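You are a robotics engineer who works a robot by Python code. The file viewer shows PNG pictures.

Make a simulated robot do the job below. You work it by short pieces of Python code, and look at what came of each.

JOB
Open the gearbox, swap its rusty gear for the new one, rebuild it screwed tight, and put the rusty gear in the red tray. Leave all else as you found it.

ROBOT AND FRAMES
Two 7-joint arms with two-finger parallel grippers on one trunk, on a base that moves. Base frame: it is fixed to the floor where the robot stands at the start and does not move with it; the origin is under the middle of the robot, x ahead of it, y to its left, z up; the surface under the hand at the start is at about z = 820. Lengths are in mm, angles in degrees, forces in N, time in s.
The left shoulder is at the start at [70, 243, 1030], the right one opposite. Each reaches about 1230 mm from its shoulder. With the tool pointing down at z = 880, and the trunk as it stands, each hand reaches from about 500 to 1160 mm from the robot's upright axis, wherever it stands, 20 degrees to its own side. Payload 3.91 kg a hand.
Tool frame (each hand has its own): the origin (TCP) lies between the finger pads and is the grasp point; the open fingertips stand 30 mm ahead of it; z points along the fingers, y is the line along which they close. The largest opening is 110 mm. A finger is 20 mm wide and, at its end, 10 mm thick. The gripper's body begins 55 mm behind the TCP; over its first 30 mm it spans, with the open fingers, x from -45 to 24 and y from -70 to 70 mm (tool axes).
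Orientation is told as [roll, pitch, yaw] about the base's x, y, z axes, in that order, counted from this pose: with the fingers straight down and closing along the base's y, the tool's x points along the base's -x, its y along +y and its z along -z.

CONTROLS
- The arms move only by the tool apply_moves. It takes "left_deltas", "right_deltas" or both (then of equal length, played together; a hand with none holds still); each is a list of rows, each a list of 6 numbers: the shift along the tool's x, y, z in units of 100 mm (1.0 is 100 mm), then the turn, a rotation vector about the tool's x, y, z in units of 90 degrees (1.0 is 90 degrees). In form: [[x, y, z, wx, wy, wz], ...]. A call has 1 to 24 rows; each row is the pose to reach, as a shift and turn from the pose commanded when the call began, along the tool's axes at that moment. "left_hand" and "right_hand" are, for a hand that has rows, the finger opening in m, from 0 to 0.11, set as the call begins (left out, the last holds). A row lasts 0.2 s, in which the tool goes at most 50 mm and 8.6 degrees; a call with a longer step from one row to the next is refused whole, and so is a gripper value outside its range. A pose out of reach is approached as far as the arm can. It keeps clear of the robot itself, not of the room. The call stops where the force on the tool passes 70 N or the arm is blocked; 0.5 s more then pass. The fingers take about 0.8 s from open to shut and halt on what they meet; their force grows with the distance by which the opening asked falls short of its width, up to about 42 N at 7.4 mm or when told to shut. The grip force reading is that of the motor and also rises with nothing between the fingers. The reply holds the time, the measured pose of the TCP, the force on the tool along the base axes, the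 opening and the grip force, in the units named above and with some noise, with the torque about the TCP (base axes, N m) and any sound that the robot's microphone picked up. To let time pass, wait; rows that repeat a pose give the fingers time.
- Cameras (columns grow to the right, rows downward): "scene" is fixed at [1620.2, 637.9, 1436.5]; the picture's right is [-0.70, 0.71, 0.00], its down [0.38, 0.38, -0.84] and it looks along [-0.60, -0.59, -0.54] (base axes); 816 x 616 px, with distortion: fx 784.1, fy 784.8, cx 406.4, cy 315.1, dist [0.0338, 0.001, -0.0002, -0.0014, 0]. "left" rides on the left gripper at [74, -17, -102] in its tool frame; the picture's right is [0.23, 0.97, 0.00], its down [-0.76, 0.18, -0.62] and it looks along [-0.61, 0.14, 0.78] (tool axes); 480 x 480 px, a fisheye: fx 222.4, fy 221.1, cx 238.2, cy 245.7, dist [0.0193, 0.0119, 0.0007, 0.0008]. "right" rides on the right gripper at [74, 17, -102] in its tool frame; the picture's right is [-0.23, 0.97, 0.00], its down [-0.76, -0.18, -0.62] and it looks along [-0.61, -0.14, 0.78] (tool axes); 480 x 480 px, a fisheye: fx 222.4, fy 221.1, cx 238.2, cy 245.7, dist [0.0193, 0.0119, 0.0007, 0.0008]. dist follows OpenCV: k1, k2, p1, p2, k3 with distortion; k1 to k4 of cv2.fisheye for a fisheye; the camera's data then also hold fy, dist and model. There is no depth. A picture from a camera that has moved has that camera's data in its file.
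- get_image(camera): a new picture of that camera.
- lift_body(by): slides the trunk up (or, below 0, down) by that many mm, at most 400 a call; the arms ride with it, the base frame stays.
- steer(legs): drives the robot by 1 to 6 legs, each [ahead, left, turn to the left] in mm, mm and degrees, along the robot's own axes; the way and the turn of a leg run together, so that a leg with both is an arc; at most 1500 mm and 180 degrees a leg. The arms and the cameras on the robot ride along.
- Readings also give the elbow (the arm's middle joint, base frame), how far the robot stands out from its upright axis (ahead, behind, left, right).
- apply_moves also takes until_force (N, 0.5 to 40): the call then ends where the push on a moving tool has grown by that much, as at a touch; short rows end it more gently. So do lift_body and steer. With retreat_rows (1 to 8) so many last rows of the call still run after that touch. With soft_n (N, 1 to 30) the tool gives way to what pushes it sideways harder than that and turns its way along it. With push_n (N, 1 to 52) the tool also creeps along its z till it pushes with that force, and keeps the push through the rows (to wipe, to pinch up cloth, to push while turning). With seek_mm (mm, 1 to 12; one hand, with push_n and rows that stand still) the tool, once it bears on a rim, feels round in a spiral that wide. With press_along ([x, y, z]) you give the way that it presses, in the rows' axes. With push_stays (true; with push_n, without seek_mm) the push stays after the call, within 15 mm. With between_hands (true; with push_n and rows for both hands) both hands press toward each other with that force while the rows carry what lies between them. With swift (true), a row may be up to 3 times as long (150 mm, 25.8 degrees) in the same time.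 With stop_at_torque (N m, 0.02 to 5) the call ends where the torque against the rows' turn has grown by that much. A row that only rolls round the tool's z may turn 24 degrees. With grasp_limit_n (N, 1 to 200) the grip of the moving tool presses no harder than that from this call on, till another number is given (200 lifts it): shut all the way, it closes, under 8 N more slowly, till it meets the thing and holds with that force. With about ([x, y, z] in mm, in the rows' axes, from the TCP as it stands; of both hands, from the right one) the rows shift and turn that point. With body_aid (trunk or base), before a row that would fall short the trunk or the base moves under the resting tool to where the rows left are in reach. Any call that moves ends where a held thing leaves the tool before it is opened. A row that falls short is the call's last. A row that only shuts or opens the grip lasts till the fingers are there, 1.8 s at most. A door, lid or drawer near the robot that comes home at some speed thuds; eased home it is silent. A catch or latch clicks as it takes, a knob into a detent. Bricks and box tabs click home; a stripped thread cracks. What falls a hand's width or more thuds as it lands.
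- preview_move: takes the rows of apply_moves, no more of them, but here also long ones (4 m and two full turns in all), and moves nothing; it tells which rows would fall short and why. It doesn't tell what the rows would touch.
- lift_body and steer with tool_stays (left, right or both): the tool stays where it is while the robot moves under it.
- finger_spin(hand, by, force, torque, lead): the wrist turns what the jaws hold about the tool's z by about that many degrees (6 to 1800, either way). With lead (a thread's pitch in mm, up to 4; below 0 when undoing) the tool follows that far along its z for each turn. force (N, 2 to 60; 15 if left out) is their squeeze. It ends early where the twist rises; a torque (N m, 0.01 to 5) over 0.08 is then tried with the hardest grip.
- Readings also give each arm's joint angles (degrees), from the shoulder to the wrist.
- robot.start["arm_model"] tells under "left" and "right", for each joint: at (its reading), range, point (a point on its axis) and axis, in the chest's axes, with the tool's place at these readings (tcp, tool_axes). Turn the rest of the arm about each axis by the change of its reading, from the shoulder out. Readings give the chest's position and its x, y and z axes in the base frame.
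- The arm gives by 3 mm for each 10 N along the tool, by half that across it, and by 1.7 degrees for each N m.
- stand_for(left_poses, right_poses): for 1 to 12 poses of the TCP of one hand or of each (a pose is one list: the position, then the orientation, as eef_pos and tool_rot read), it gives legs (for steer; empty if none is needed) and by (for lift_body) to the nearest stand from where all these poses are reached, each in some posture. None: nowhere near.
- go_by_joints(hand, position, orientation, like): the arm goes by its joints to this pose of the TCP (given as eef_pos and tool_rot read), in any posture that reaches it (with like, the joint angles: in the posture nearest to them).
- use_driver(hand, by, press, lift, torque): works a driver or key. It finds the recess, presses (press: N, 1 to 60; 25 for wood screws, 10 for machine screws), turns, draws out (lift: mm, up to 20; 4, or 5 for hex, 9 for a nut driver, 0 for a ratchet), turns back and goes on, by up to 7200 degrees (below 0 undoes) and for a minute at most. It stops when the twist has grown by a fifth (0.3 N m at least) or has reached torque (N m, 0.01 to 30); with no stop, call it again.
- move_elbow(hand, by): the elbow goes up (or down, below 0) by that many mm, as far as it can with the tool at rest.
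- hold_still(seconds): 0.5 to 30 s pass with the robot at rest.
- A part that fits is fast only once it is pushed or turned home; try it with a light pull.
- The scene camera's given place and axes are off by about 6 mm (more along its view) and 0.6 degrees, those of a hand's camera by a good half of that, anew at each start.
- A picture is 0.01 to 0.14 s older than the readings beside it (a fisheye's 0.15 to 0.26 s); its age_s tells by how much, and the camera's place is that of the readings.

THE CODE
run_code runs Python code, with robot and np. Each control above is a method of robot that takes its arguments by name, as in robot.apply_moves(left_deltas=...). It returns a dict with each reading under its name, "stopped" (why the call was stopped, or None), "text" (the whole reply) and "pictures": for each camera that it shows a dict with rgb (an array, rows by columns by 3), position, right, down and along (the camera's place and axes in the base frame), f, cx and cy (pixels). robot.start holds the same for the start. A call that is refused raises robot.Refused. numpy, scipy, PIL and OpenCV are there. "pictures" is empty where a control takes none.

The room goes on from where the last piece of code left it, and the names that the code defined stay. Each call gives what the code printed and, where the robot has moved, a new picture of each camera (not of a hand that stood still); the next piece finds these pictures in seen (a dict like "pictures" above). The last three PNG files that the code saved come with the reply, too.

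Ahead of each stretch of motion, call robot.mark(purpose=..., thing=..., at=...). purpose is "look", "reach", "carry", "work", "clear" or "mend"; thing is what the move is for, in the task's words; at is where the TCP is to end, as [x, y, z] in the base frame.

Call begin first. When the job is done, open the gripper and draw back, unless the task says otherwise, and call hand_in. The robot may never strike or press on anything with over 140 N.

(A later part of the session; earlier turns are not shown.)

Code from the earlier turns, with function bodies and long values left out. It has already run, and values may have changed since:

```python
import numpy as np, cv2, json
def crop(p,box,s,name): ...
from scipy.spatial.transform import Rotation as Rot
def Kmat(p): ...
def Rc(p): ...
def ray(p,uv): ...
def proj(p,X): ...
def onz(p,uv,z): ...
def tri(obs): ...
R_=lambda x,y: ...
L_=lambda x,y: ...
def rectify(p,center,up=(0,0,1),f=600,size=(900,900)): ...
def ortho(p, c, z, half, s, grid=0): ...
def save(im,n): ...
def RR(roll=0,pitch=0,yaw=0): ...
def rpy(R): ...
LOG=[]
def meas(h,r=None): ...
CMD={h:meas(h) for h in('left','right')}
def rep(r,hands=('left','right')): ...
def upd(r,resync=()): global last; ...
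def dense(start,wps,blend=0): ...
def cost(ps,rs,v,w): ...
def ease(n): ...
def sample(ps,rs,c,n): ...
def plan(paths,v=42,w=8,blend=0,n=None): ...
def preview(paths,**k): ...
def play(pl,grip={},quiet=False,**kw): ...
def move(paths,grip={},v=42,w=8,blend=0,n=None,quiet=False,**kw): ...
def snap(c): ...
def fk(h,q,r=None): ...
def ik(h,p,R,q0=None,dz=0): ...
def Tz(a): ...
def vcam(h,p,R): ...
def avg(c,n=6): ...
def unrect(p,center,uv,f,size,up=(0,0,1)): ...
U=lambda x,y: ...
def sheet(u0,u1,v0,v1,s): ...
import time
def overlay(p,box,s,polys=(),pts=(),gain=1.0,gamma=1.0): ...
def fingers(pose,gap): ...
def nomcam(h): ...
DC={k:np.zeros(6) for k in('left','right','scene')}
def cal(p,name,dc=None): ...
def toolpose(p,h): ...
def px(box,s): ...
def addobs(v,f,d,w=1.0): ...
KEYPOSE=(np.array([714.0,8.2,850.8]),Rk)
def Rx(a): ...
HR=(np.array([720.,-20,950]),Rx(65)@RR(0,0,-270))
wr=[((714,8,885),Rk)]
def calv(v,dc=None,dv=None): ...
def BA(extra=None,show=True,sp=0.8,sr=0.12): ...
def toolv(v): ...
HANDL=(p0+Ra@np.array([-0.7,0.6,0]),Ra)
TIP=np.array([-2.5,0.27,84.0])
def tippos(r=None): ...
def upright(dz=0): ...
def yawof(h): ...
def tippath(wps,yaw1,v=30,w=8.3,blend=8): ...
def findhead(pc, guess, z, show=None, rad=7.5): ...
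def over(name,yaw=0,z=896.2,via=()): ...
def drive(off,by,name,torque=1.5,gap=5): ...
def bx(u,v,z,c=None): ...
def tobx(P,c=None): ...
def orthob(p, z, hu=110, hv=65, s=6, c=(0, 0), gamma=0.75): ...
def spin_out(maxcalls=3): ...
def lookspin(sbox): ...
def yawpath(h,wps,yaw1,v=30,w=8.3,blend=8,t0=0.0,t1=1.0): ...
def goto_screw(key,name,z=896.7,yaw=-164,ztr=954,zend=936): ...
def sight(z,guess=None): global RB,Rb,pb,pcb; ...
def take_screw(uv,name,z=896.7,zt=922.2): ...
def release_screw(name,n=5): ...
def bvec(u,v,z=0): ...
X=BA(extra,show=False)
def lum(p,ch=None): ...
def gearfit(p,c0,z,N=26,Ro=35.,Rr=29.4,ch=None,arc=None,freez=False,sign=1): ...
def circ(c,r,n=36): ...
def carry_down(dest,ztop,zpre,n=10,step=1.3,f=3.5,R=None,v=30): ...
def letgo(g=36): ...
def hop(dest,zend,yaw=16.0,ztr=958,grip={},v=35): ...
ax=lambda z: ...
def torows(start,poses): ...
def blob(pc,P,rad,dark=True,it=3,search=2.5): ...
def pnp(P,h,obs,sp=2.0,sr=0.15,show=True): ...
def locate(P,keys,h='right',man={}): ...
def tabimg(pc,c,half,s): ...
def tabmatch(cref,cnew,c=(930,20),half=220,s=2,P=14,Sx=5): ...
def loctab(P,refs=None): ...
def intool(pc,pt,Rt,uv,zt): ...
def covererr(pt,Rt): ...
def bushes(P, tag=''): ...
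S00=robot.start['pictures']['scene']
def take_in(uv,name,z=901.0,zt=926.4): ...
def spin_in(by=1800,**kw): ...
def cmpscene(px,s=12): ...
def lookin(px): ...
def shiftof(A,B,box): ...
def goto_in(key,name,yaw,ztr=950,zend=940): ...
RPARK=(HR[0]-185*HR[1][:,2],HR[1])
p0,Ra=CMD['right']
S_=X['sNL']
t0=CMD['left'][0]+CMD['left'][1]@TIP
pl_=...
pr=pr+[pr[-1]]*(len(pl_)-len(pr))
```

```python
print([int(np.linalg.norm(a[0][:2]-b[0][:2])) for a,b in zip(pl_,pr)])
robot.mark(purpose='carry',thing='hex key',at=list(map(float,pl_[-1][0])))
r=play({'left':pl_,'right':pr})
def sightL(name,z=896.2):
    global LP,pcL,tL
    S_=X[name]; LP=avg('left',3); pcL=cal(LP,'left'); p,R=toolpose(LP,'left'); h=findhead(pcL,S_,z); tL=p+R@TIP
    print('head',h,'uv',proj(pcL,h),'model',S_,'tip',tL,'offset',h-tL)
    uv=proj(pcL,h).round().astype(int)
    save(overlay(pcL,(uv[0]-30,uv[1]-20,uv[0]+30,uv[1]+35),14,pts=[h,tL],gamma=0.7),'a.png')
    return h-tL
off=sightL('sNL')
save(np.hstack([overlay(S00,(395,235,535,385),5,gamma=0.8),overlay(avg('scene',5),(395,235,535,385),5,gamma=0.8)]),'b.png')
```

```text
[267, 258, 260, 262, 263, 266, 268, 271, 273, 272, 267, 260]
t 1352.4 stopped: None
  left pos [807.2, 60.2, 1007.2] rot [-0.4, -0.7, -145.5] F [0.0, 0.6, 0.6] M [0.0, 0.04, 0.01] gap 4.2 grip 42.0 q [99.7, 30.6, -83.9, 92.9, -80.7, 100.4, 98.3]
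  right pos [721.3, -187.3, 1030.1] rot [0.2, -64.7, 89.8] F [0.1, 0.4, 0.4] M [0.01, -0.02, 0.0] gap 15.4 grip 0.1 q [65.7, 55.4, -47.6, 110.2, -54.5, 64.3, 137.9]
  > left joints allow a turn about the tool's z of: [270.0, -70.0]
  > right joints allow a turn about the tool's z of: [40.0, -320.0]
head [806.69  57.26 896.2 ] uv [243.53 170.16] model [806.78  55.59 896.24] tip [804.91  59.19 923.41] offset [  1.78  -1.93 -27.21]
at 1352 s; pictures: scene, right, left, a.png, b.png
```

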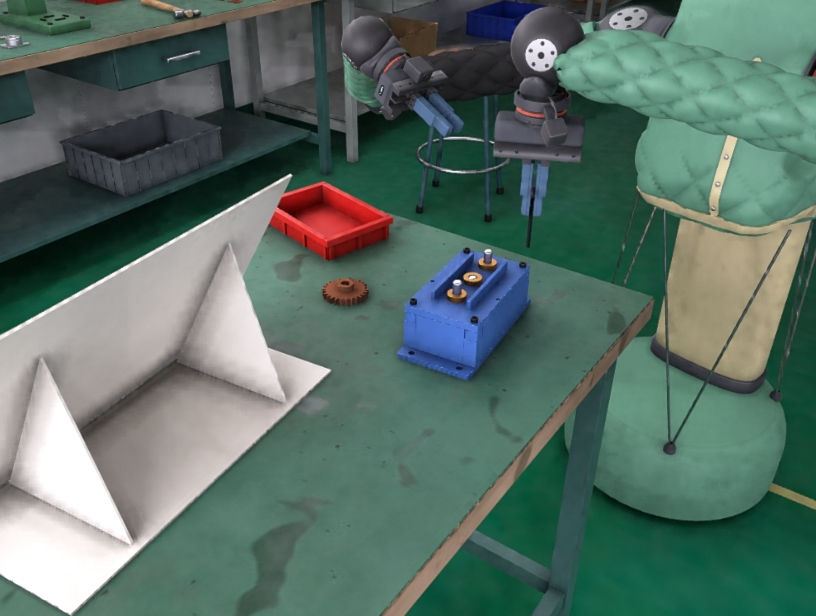

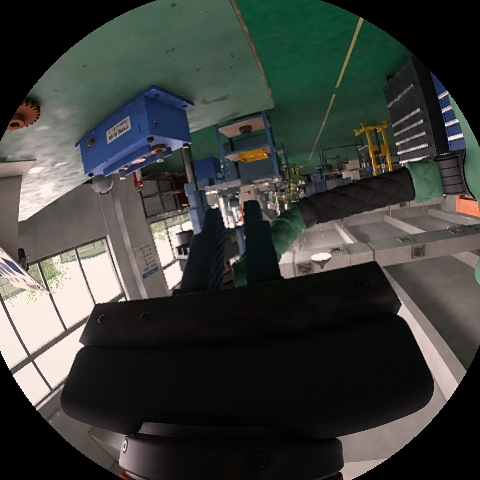

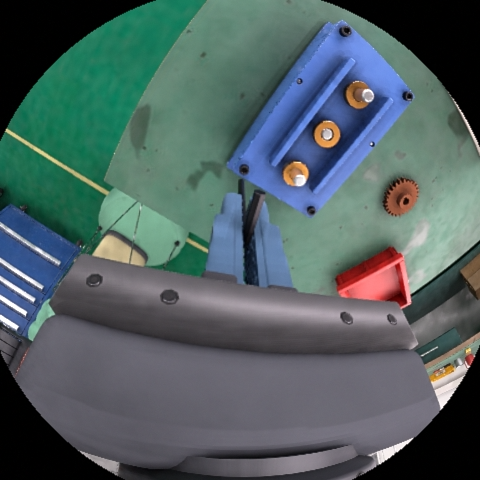

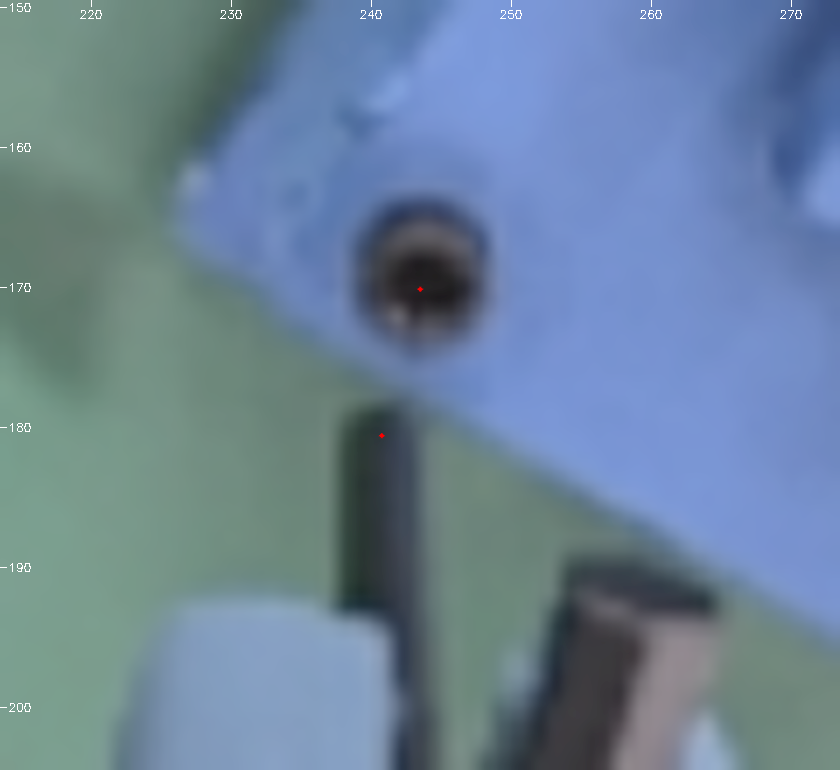

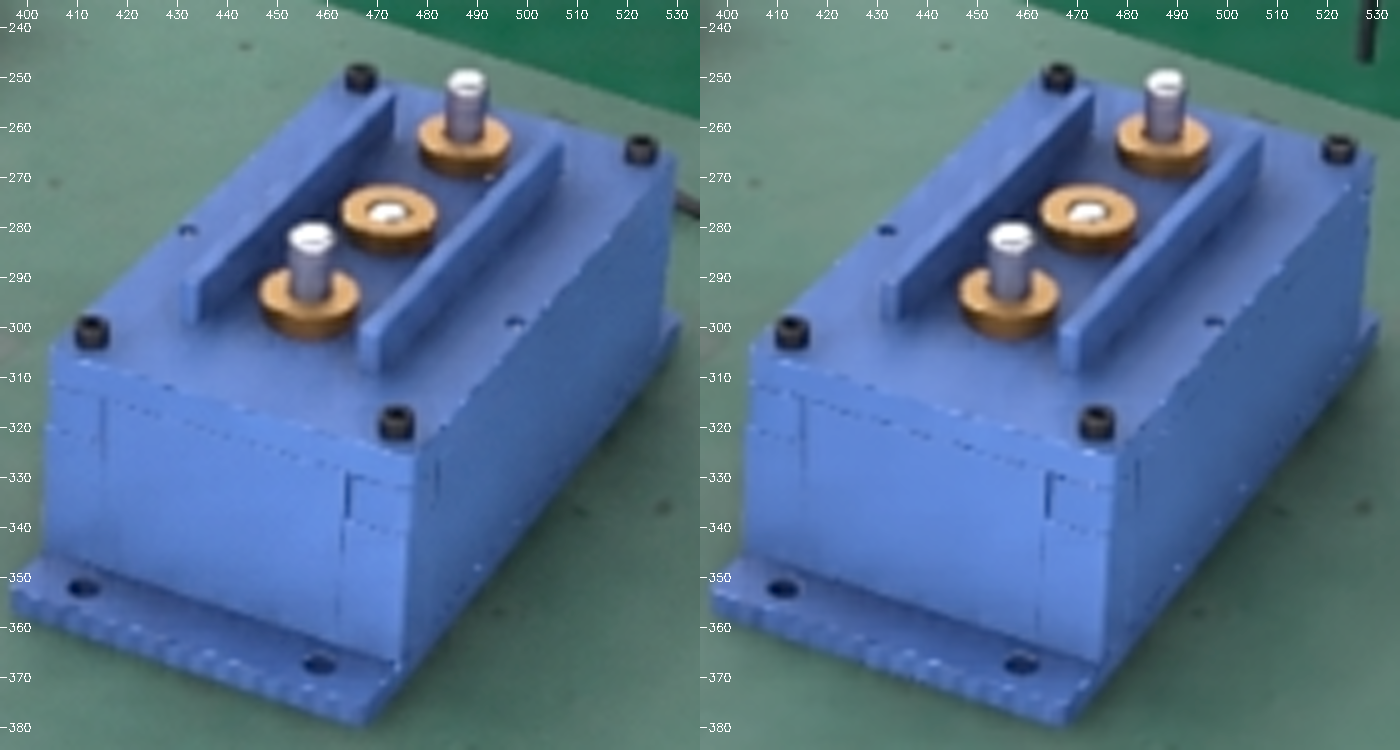

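```python
def tighten(uv,name,torque,by=400,gap=5.5,z=896.2):
    p,R=toolpose(LP,'left'); CMD['left']=(p,R); h=onz(pcL,uv,z); Rn=RR(0,0,rpy(R)[2]); tgt=h+[0,0,gap]-Rn@TIP
    robot.mark(purpose='work',thing=name,at=list(map(float,tgt-[0,0,gap+3])))
    move({'left':[(tgt,Rn)]},v=12,quiet=True); print('tip before',tippos(),'head',h)
    t=time.time(); r=upd(robot.use_driver(hand='left',by=by,press=10,lift=5,torque=torque),resync=['left']); rep(r,['left']); print('tip',tippos(),'wall',round(time.time()-t))
    L=avg('left',3); pc=cal(L,'left'); p,R=toolpose(L,'left'); uv=proj(pc,p+R@TIP).round().astype(int)
    save(overlay(pc,(uv[0]-30,uv[1]-20,uv[0]+35,uv[1]+45),12,pts=[p+R@TIP],gamma=0.7),'a.png')
    S=avg('scene',4); print('box shift px',shiftof(S00,S,(392,335,480,385)))
    save(overlay(S,(385,200,555,385),5,gamma=0.8),'b.png')
    return r
r=tighten((243.7,169.7),'cover screw (near left)',0.7)
print(r['text'])
```

```text
tip before [804.97  55.47 900.99] head [807.13  57.51 896.2 ]
t 1374.0 stopped: the grip bears no more twist
  left pos [805.3, 56.2, 977.8] rot [-0.3, 3.3, 117.9] F [-0.3, 0.2, 1.1] M [0.0, -0.01, -0.01] gap 4.5 grip 42.0 q [95.0, 31.5, -80.5, 95.6, -85.4, 98.1, 2.8]
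  > turned: 20.0
  > stopped: the grip bears no more twist
tip [806.54  54.21 893.8 ] wall 45
box shift px (0.992, array([0.08, 0.06], dtype=float32))
time_s: 1374.0
left_eef_pos: [805.3, 56.2, 977.8]
left_tool_rot: [-0.3, 3.3, 117.9]
left_wrist_force: [-0.3, 0.2, 1.1]
left_moment: [0.0, -0.01, -0.01]
left_finger_gap: 4.5
left_grasp_force: 42.0
left_joint angles: [95.0, 31.5, -80.5, 95.6, -85.4, 98.1, 2.8]
left_elbow: [549.4, 493.7, 1074.0]
right_eef_pos: [721.0, -187.2, 1030.5]
right_tool_rot: [0.1, -64.7, 89.8]
right_wrist_force: [0.4, 0.0, 0.2]
right_moment: [-0.02, -0.02, -0.01]
right_finger_gap: 15.4
right_grasp_force: 0.1
right_joint angles: [65.7, 55.4, -47.6, 110.2, -54.6, 64.3, 137.9]
right_elbow: [380.7, -670.6, 914.3]
trunk travel left (down, up): [-470.0, 470.0]
robot x, y, heading: [0.8, 0.8, 0.2]
stands out: [876.0, 270.0, 579.0, 772.0]
chest position: [11.4, -2.1, 1023.2]
chest axes: [[1.0, 0.0001, -0.01], [-0.0001, 1.0, 0.0018], [0.01, -0.0018, 0.9999]]
turned: 20.0
stopped: the grip bears no more twist
at 1374 s; pictures: scene, left, a.png, b.png
```

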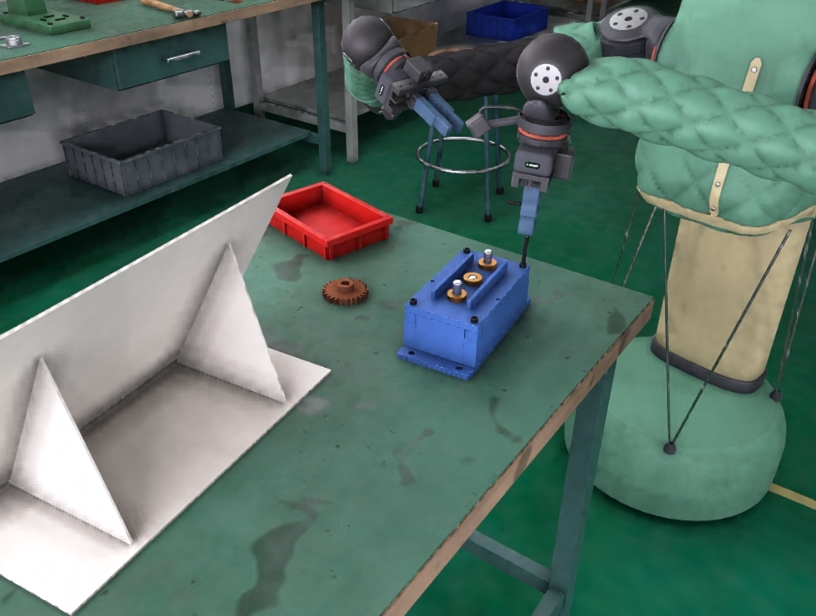

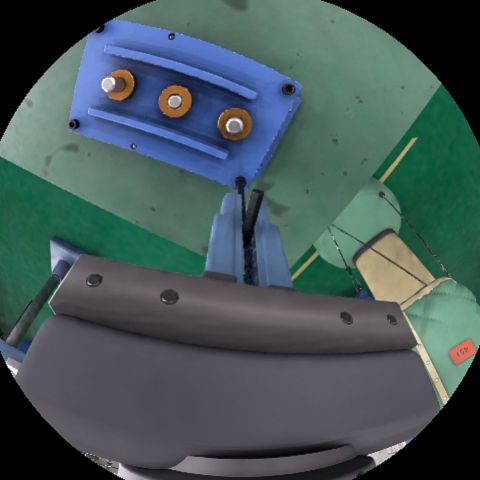

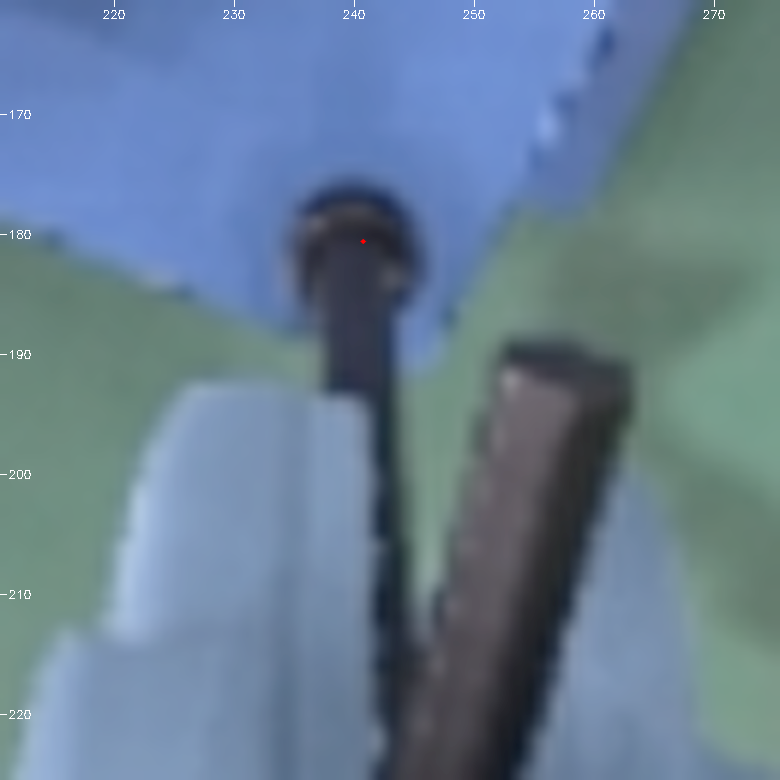

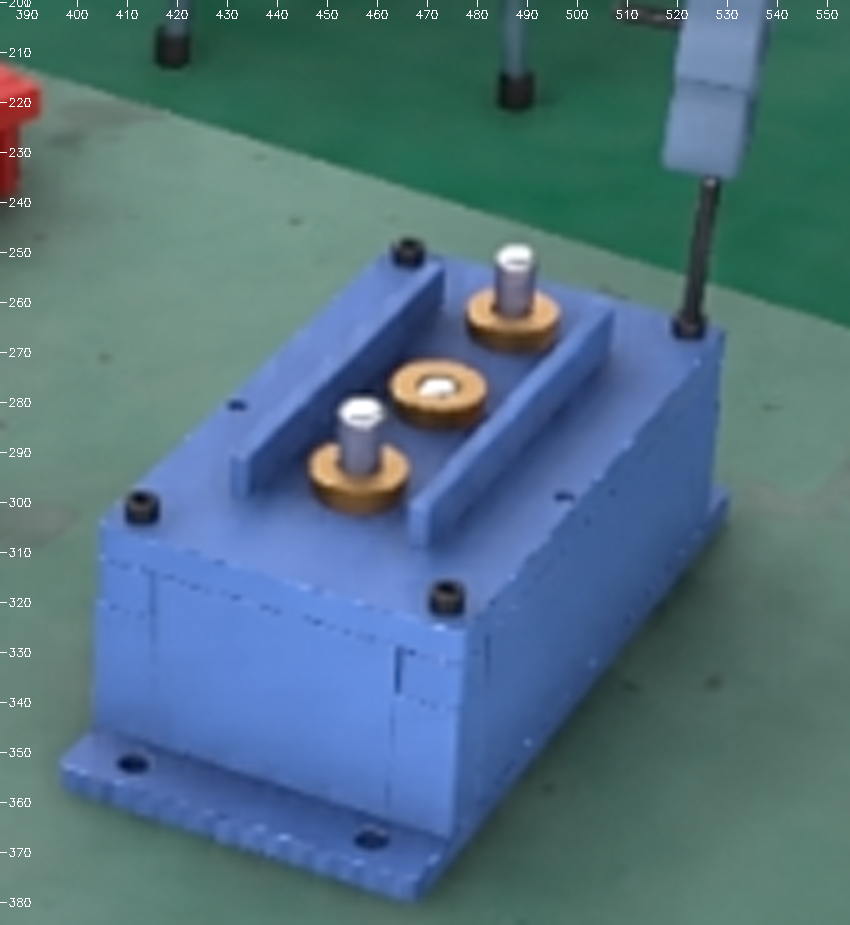

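```python
def twist(deg,dz=0,n=2,hold=2,**kw):
    p,R=CMD['left']; t=p+R@TIP; rows=[]
    for i in range(n):
        Rn=R@Rot.from_rotvec([0,0,np.radians(deg*(i+1)/n)]).as_matrix(); rows.append((t+R@[0,0,dz*min(1,(i+1))]-Rn@TIP,Rn))
    r=play({'left':rows+[rows[-1]]*hold},quiet=True,**kw)
    print('yaw',r['left_tool_rot'],'M',r['left_moment'],'F',r.get('left_mean force',r['left_wrist_force']),'gap',r['left_finger_gap'],r['stopped'],[l for l in r['text'].split('\n') if 'sound' in l or 'heard' in l]); return r
robot.mark(purpose='work',thing='cover screw (near left)',at=list(map(float,CMD['left'][0])))
r=twist(8,dz=1.2,n=2,hold=0)
tot=8
while tot<32 and abs(r['left_moment'][2])<0.62 and r['left_finger_gap']<6.5:
    r=twist(4,n=1,hold=0); tot+=4
L=avg('left',3); pc=cal(L,'left'); p,R=toolpose(L,'left'); uv=proj(pc,p+R@TIP).round().astype(int)
save(overlay(pc,(uv[0]-30,uv[1]-20,uv[0]+35,uv[1]+45),12,pts=[p+R@TIP],gamma=0.7),'a.png')
S=avg('scene',4); print('box shift px',shiftof(S00,S,(392,335,480,385)))
```

```text
yaw [-0.9, 3.0, 110.5] M [0.11, 0.1, 0.38] F [0.6, -2.8, 3.9] gap 4.6 None []
yaw [-0.9, 3.3, 106.4] M [0.12, 0.13, 0.44] F [1.2, -2.5, 3.8] gap 4.5 None []
yaw [-1.0, 2.9, 102.8] M [0.02, 0.14, 0.49] F [1.2, -2.5, 4.1] gap 4.5 None []
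yaw [-1.2, 3.0, 98.8] M [-0.03, 0.24, 0.48] F [1.0, -1.6, 2.5] gap 4.9 None []
yaw [-1.3, 2.9, 94.7] M [-0.01, 0.3, 0.54] F [1.4, -2.0, 4.5] gap 4.9 None []
yaw [-1.2, 2.8, 90.8] M [-0.13, 0.27, 0.56] F [2.0, -2.5, 2.5] gap 5.1 None []
yaw [-1.5, 2.7, 87.2] M [-0.15, 0.47, 0.56] F [1.7, -1.1, 2.3] gap 5.6 None []
box shift px (0.988, array([0.06, 0.12], dtype=float32))
at 1378 s; pictures: scene, left, a.png
```

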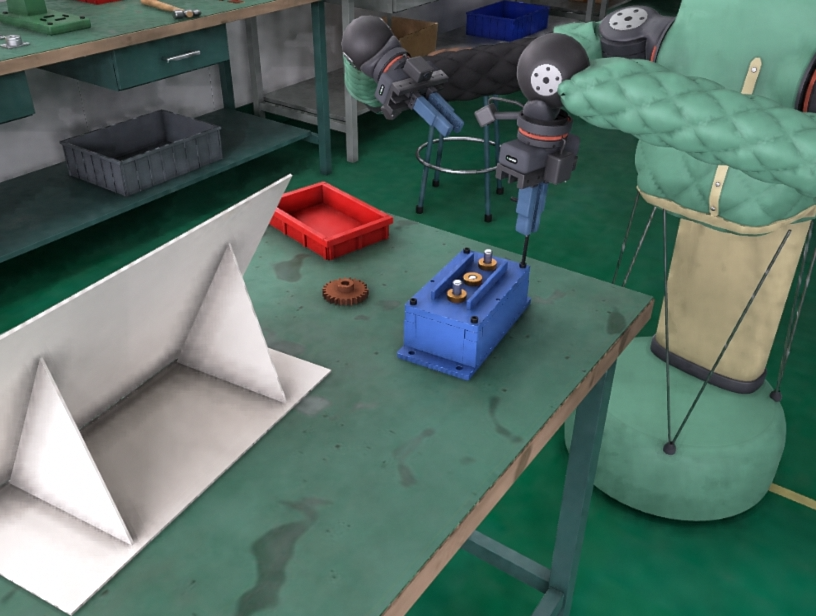

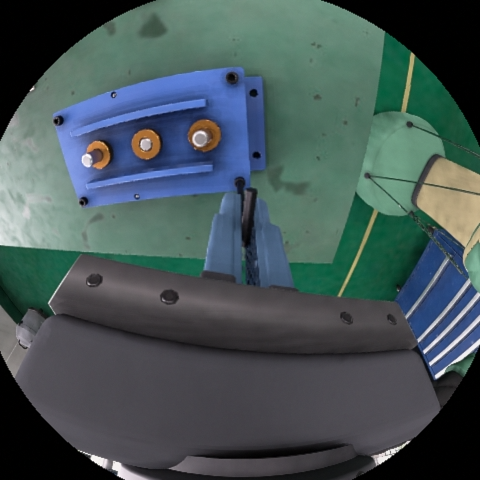

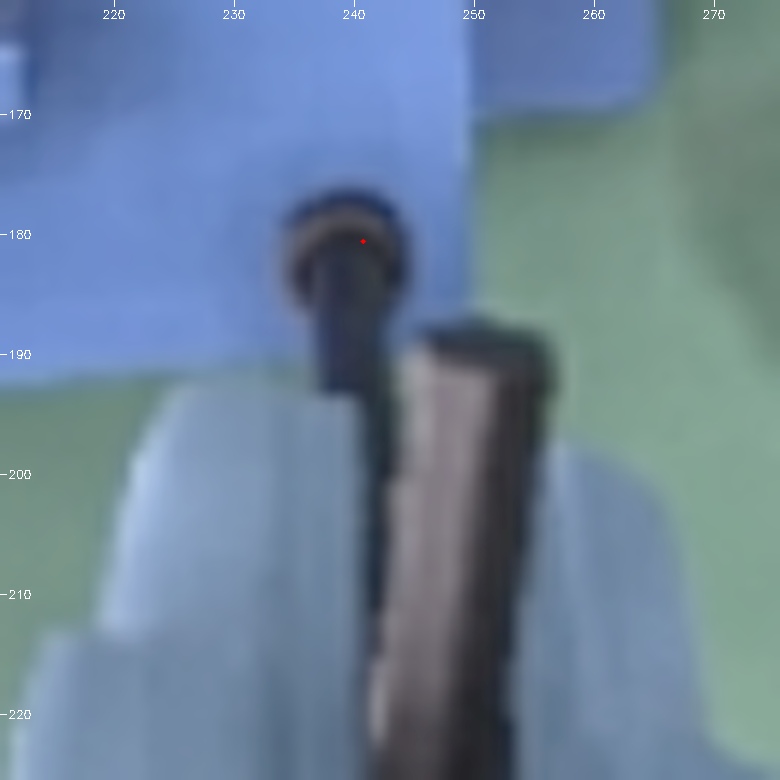

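```python
r=twist(-12,dz=0,n=2,hold=0)
L=avg('left',3); pc=cal(L,'left'); p,R=toolpose(L,'left'); uv=proj(pc,p+R@TIP).round().astype(int)
save(overlay(pc,(uv[0]-30,uv[1]-20,uv[0]+35,uv[1]+45),12,pts=[p+R@TIP],gamma=0.7),'a.png')
```

```text
yaw [-1.6, 2.8, 97.5] M [0.06, 0.06, -0.02] F [-0.6, -0.8, 3.4] gap 4.3 None []
at 1379 s; pictures: scene, left, a.png
```

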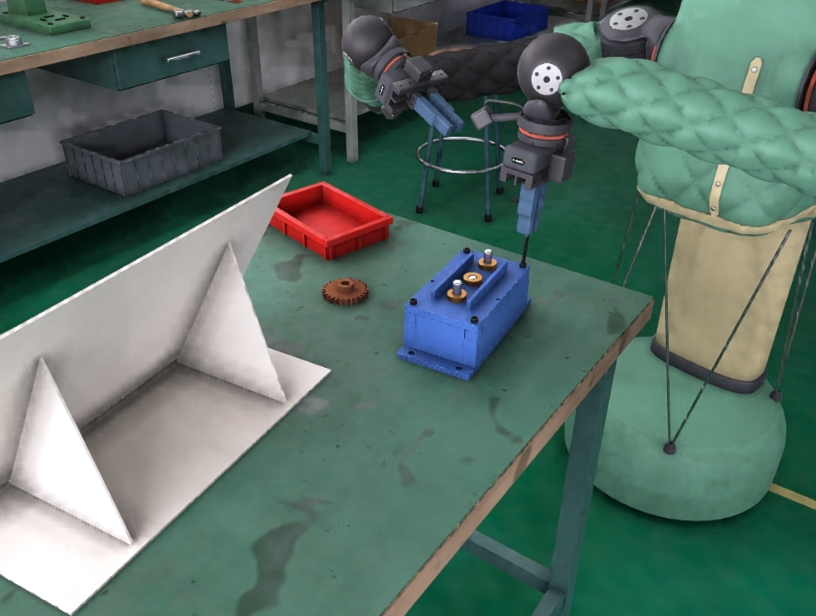

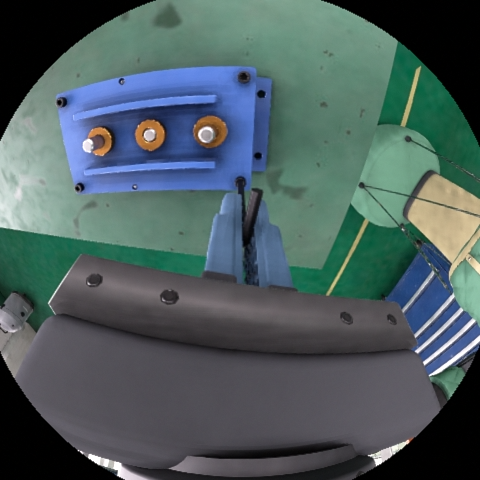

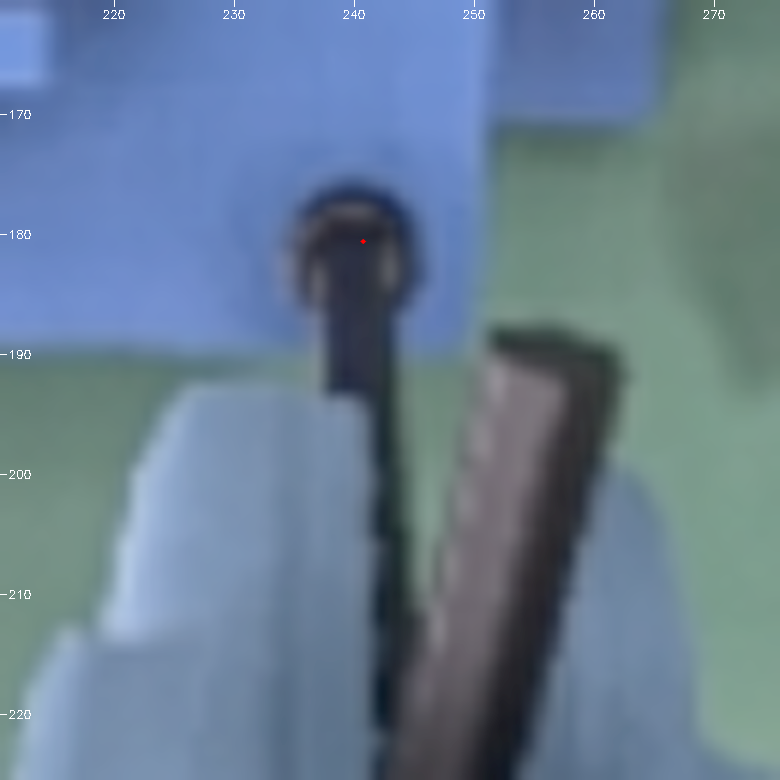

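```python
RP=avg('right',3); S=avg('scene',3)
cs=cal(S,'scene') if 'scene' in DC else S; cr=cal(RP,'right')
C_=np.array([1120,-61,1079.]); print(proj(cs,C_),proj(cr,C_))
save(np.hstack([overlay(cs,(265,155,315,205),10,pts=[C_]),overlay(cr,(10,262,60,312),10,pts=[C_])]),'c.png')
def next_screw(key,name,yaw):
    p,R=CMD['left']; t0=p+R@TIP; S_=X[key]
    up=[(p-R[:,2]*d,R) for d in (3,9)]
    CMD['left']=up[-1]
    rows=tippath([(t0[0],t0[1],934),(S_[0],S_[1],934),(S_[0],S_[1],896.2+27)],yaw,blend=10)
    CMD['left']=(p,R); rows=up+rows; print(len(rows),'rows')
    robot.mark(purpose='carry',thing='hex key',at=list(map(float,rows[-1][0])))
    r=play({'left':rows})
    return sightL(key)
next_screw('sFR','cover screw (far right)',250)
```

```text
[284.79 178.22] [ 44.72 290.04]
22 rows
t 1383.5 stopped: None
  left pos [989.3, 19.8, 1004.7] rot [0.0, 0.2, -110.4] F [0.1, -0.3, -0.7] M [0.0, -0.02, 0.0] gap 4.3 grip 42.1 q [99.5, 13.7, -86.0, 56.8, -86.2, 99.8, 113.4]
  > left joints allow a turn about the tool's z of: [280.0, -60.0]
head [989.64  17.61 896.2 ] uv [240.56 170.08] model [988.68  17.51 895.95] tip [989.5   16.92 922.09] offset [  0.14   0.69 -25.89]
at 1384 s; pictures: scene, left, c.png, a.png
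```

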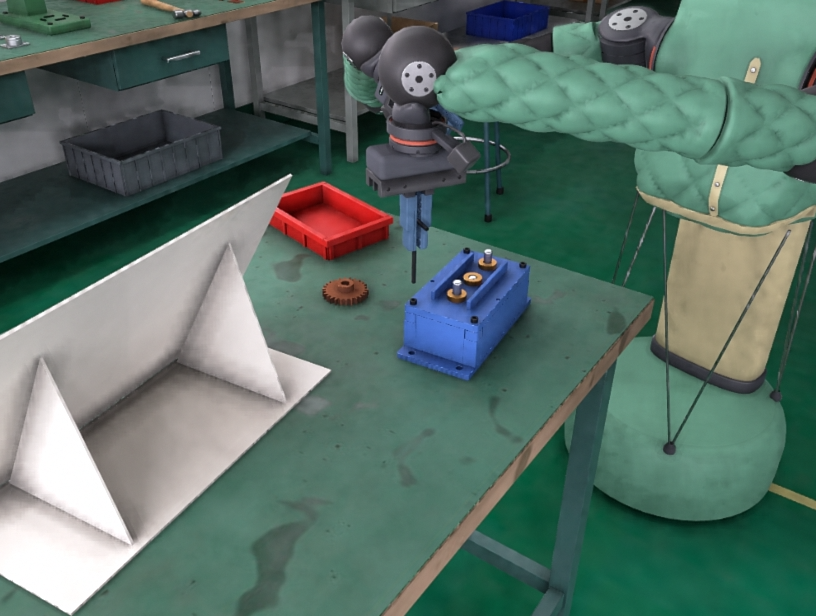

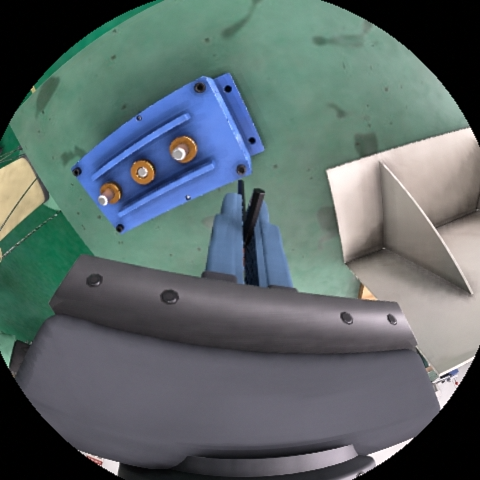

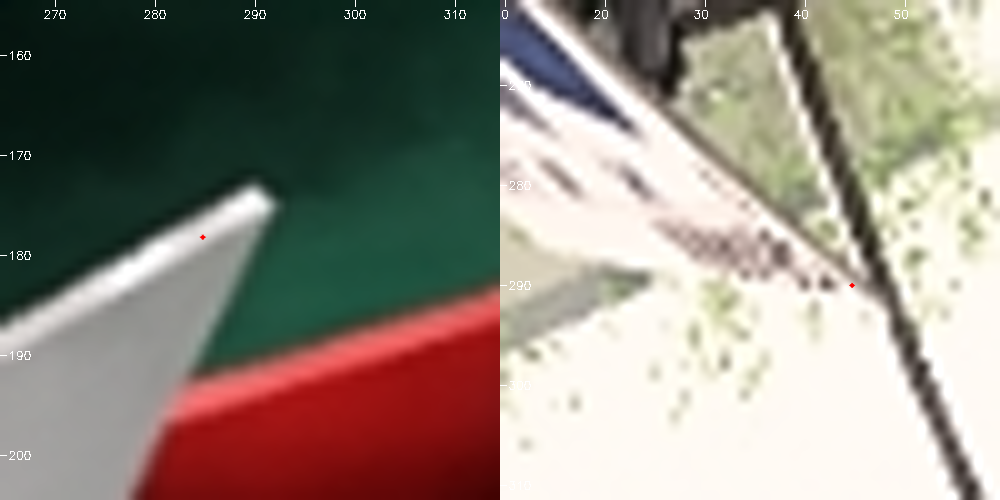

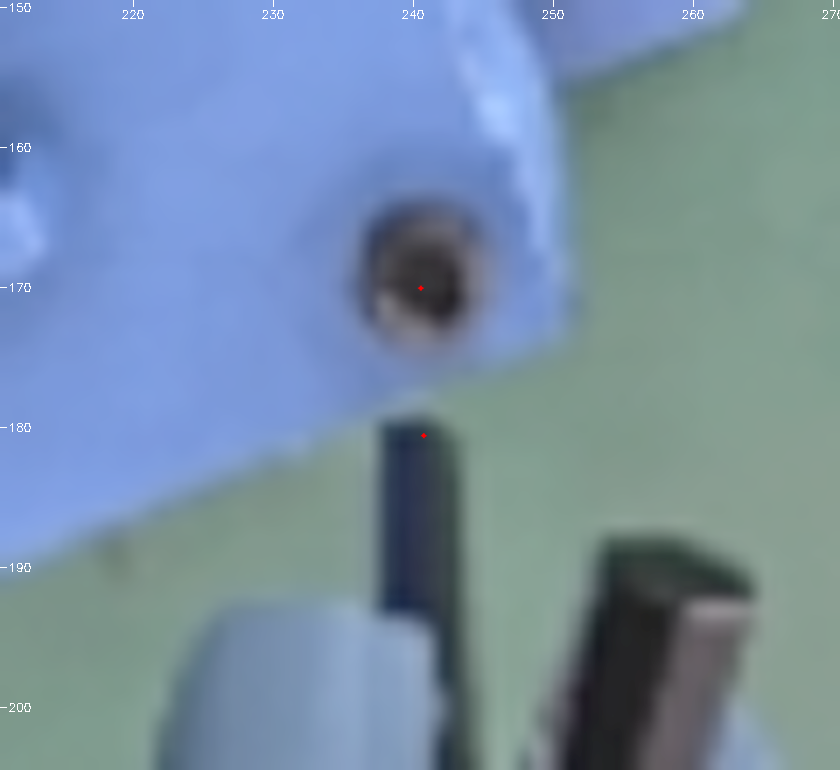

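```python
Cc=tri([(cs,(291,174.5)),(cr,(48.5,292))]) if True else None
print(Cc)
S=avg('scene',3); cs2=cal(S,'scene') if 'scene' in DC else S
p,R=meas('left'); cam=p+R@[74,-17,-102]
ring=lambda r,z:[np.array([988.7+r*np.cos(a),17.5+r*np.sin(a),z]) for a in np.radians(np.arange(0,361,10))]
d=R@np.array([74,-17,0.]); d/=np.linalg.norm(d); print(np.degrees(np.arctan2(d[1],d[0])))
pts=[p+d*r+[0,0,z] for r in (76,90,105,120) for z in (90,102,120,140)]
save(overlay(cs2,(380,100,520,220),7,pts=pts,gamma=0.7),'c.png')
```

```text
(array([1114.51,  -56.95, 1084.13]), array([1.02, 1.02]))
82.53813248838075
at 1384 s; pictures: c.png
```

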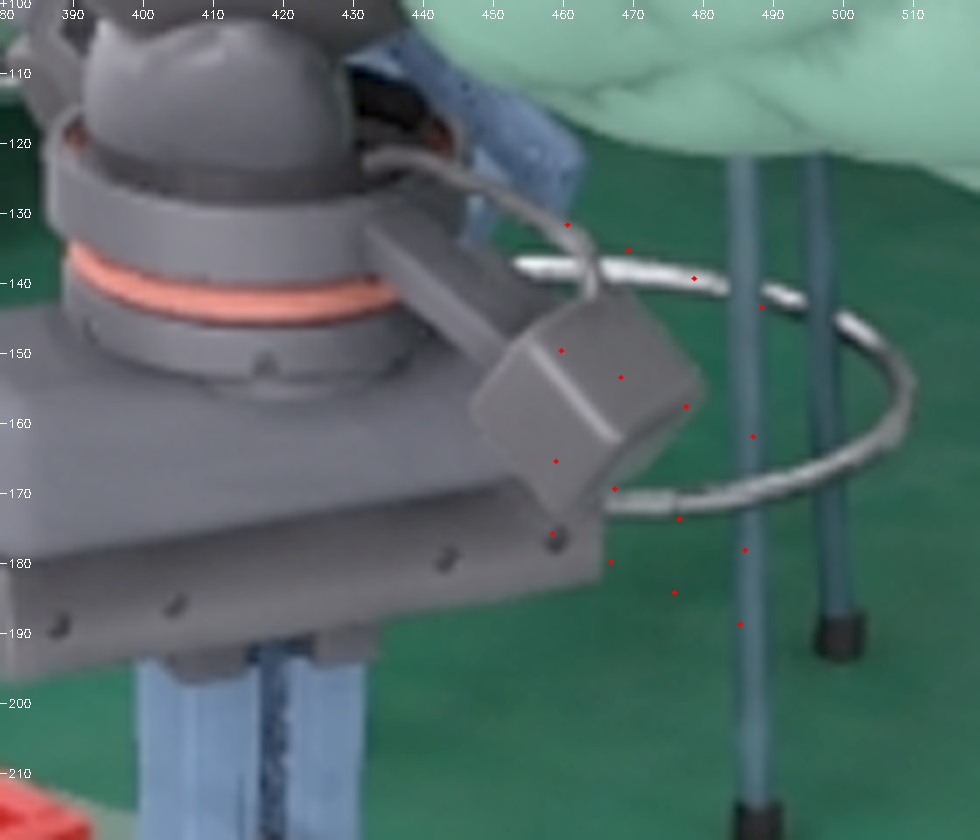

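```python
def final_pull(name,deg=32):
    robot.mark(purpose='work',thing=name,at=list(map(float,CMD['left'][0])))
    r=twist(deg-8,dz=1.2,n=5,hold=0,stop_at_torque=0.55); tot=deg-8
    while tot<deg+24 and r['left_moment'][2]<0.54 and r['left_finger_gap']<5.5:
        r=twist(4,n=1,hold=0); tot+=4
    return r
def ease_off():
    r=twist(-11,n=2,hold=0)
    if r['left_moment'][2]>0.12: r=twist(-4,n=1,hold=0)
    L=avg('left',3); pc=cal(L,'left'); p,R=toolpose(L,'left'); uv=proj(pc,p+R@TIP).round().astype(int)
    save(overlay(pc,(uv[0]-30,uv[1]-20,uv[0]+35,uv[1]+45),12,pts=[p+R@TIP],gamma=0.7),'a.png')
    S=avg('scene',4); print('box shift px',shiftof(S00,S,(392,335,480,385)),'stand',shiftof(S00,S,(240,165,300,215)))
r=tighten((240.8,169.8),'cover screw (far right)',0.7)
if r['stopped'] and 'twist' in r['stopped'] and tippos()[2]<896:
    final_pull('cover screw (far right)'); ease_off()
```

```text
tip before [988.42  17.49 901.69] head [989.9   17.87 896.2 ]
t 1454.6 stopped: None
  left pos [991.5, 19.3, 987.7] rot [1.6, 1.7, -0.6] F [-0.3, -0.4, -0.7] M [0.02, -0.02, 0.05] gap 4.2 grip 42.0 q [97.5, 12.9, -84.0, 55.6, -88.5, 102.3, -137.4]
  > turned: 101.0
tip [991.54  21.92 903.7 ] wall 148
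box shift px (0.981, array([0.08, 0.16], dtype=float32))
at 1455 s; pictures: scene, left, a.png, b.png
```

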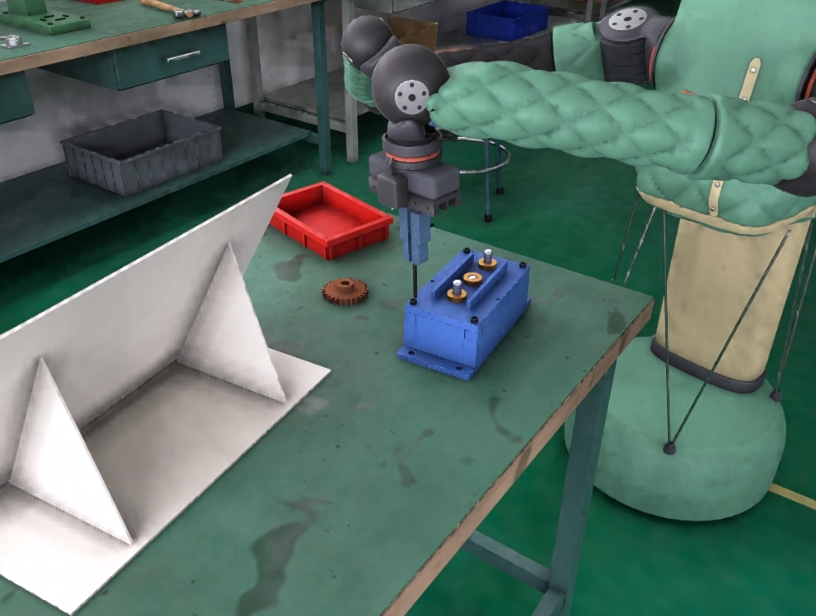

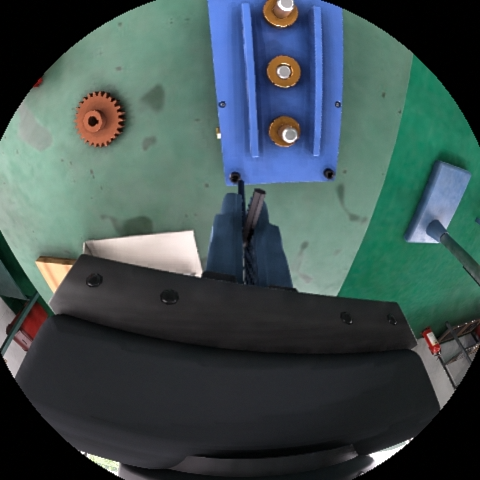

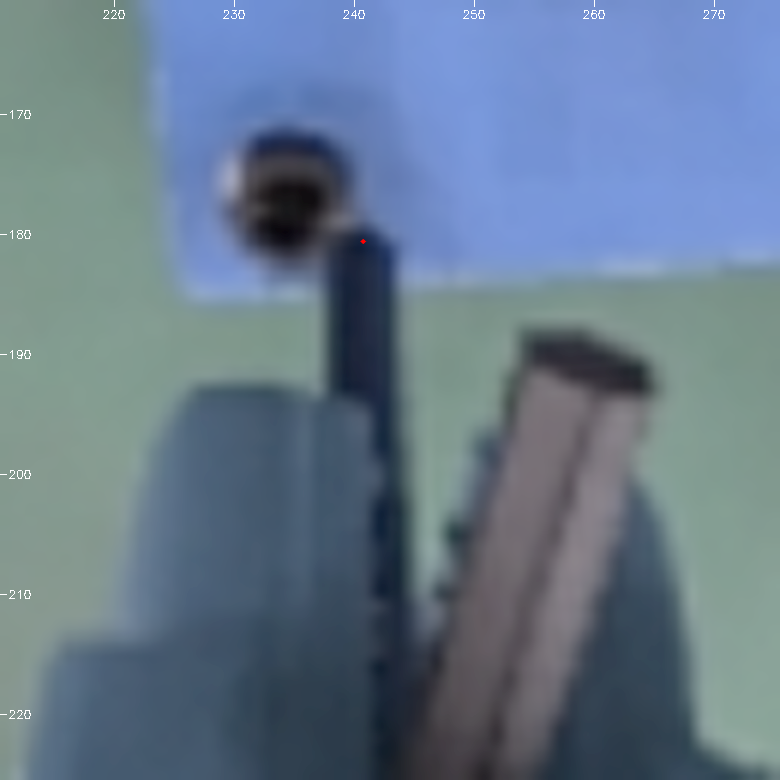

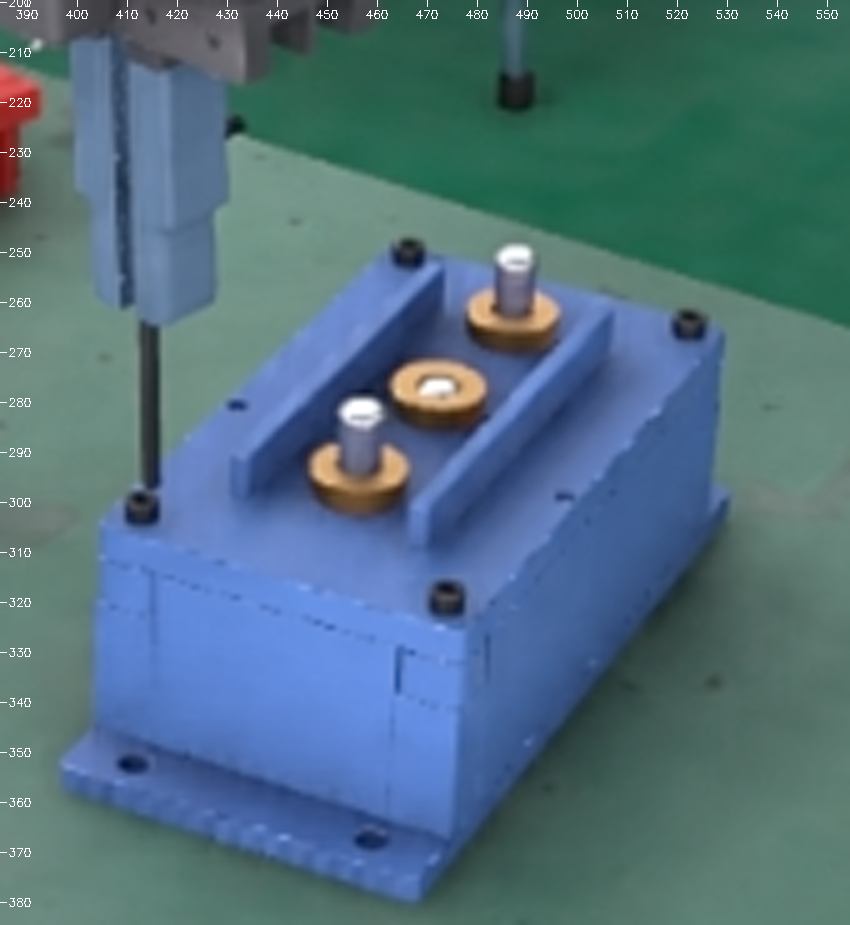

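```python
L=avg('left',3); pc=cal(L,'left'); p,R=toolpose(L,'left'); CMD['left']=(p,R)
h=onz(pc,(234.5,177.4),896.2); print(h,p+R@TIP)
rows=tippath([h+[0,0,16]],170,v=3)
robot.mark(purpose='mend',thing='cover screw (far right)',at=list(map(float,rows[-1][0]))); print(len(rows))
r=play({'left':rows})
sightL('sFR')
```

```text
[991.86  17.75 896.2 ] [990.68  22.83 904.88]
22
t 1459.5 stopped: None
  left pos [992.6, 18.0, 994.2] rot [0.1, -0.1, 170.2] F [-0.2, -0.8, -0.4] M [-0.03, -0.05, 0.01] gap 4.2 grip 42.1 q [98.0, 13.4, -84.3, 56.3, -87.8, 100.1, 33.6]
  > left joints allow a turn about the tool's z of: [200.0, -140.0]
head [987.52  18.83 896.2 ] uv [240.36 177.5 ] model [988.68  17.51 895.95] tip [989.68  18.68 909.15] offset [ -2.17   0.15 -12.95]
at 1459 s; pictures: scene, left, a.png
```

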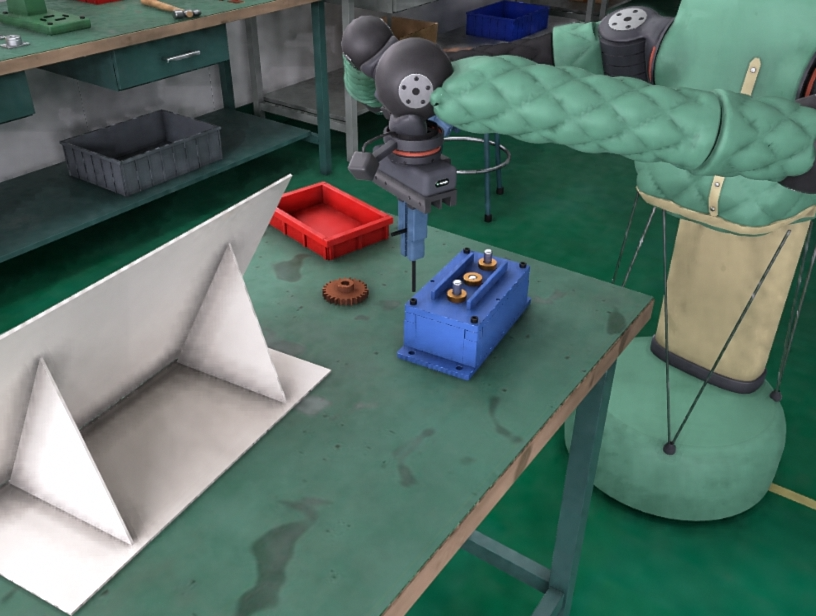

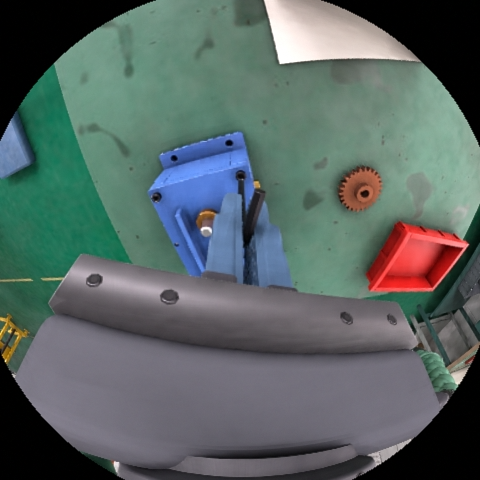

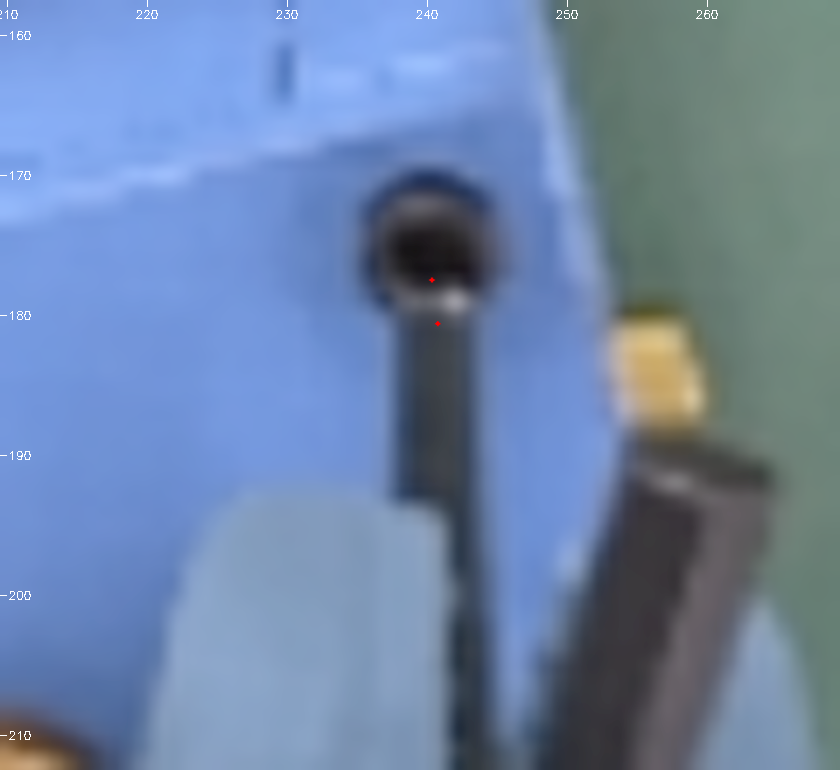

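```python
print(onz(pcL,(240.3,175.5),896.2)-tL)
S=avg('scene',8); cs2=cal(S,'scene') if 'scene' in DC else S
hh=onz(cs2,(413.0,299.3),896.2); print(hh)
save(overlay(cs2,(395,270,431,310),22,polys=[[hh,hh+[0,0,45]]],gamma=0.7),'b.png')
```

```text
[ -0.19   0.32 -12.95]
[987.82  16.94 896.2 ]
at 1459 s; pictures: b.png
```

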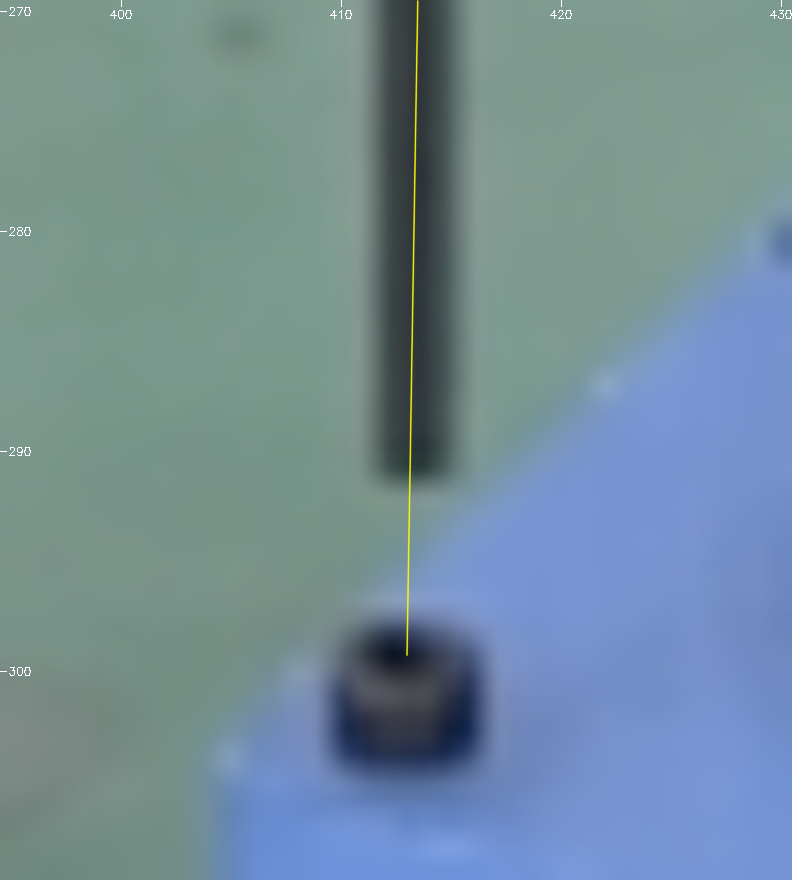

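```python
r=tighten((240.5,175.4),'cover screw (far right)',0.7,gap=4.5)
if r['stopped'] and 'twist' in r['stopped'] and tippos()[2]<896.5:
    final_pull('cover screw (far right)'); ease_off()
```

```text
tip before [988.92  18.04 902.91] head [989.61  18.82 896.2 ]
t 1472.2 stopped: the grip bears no more twist
  left pos [990.4, 18.8, 976.8] rot [1.1, 2.3, 147.9] F [0.2, -1.4, -0.4] M [-0.09, -0.03, 0.08] gap 4.4 grip 42.1 q [96.6, 15.2, -83.6, 59.4, -88.3, 97.1, 12.6]
  > turned: 5.0
  > stopped: the grip bears no more twist
tip [990.14  16.74 892.79] wall 26
box shift px (0.985, array([0.22, 0.13], dtype=float32))
yaw [0.3, 2.2, 124.6] M [-0.15, 0.3, 0.55] F [-0.3, -1.5, 2.1] gap 4.7 None []
yaw [0.6, 2.7, 134.6] M [-0.1, -0.02, -0.02] F [0.9, -1.6, 5.3] gap 4.3 None []
box shift px (0.985, array([0.24, 0.11], dtype=float32)) stand (1.0, array([-0.02, -0.03], dtype=float32))
at 1475 s; pictures: scene, left, b.png, a.png
```

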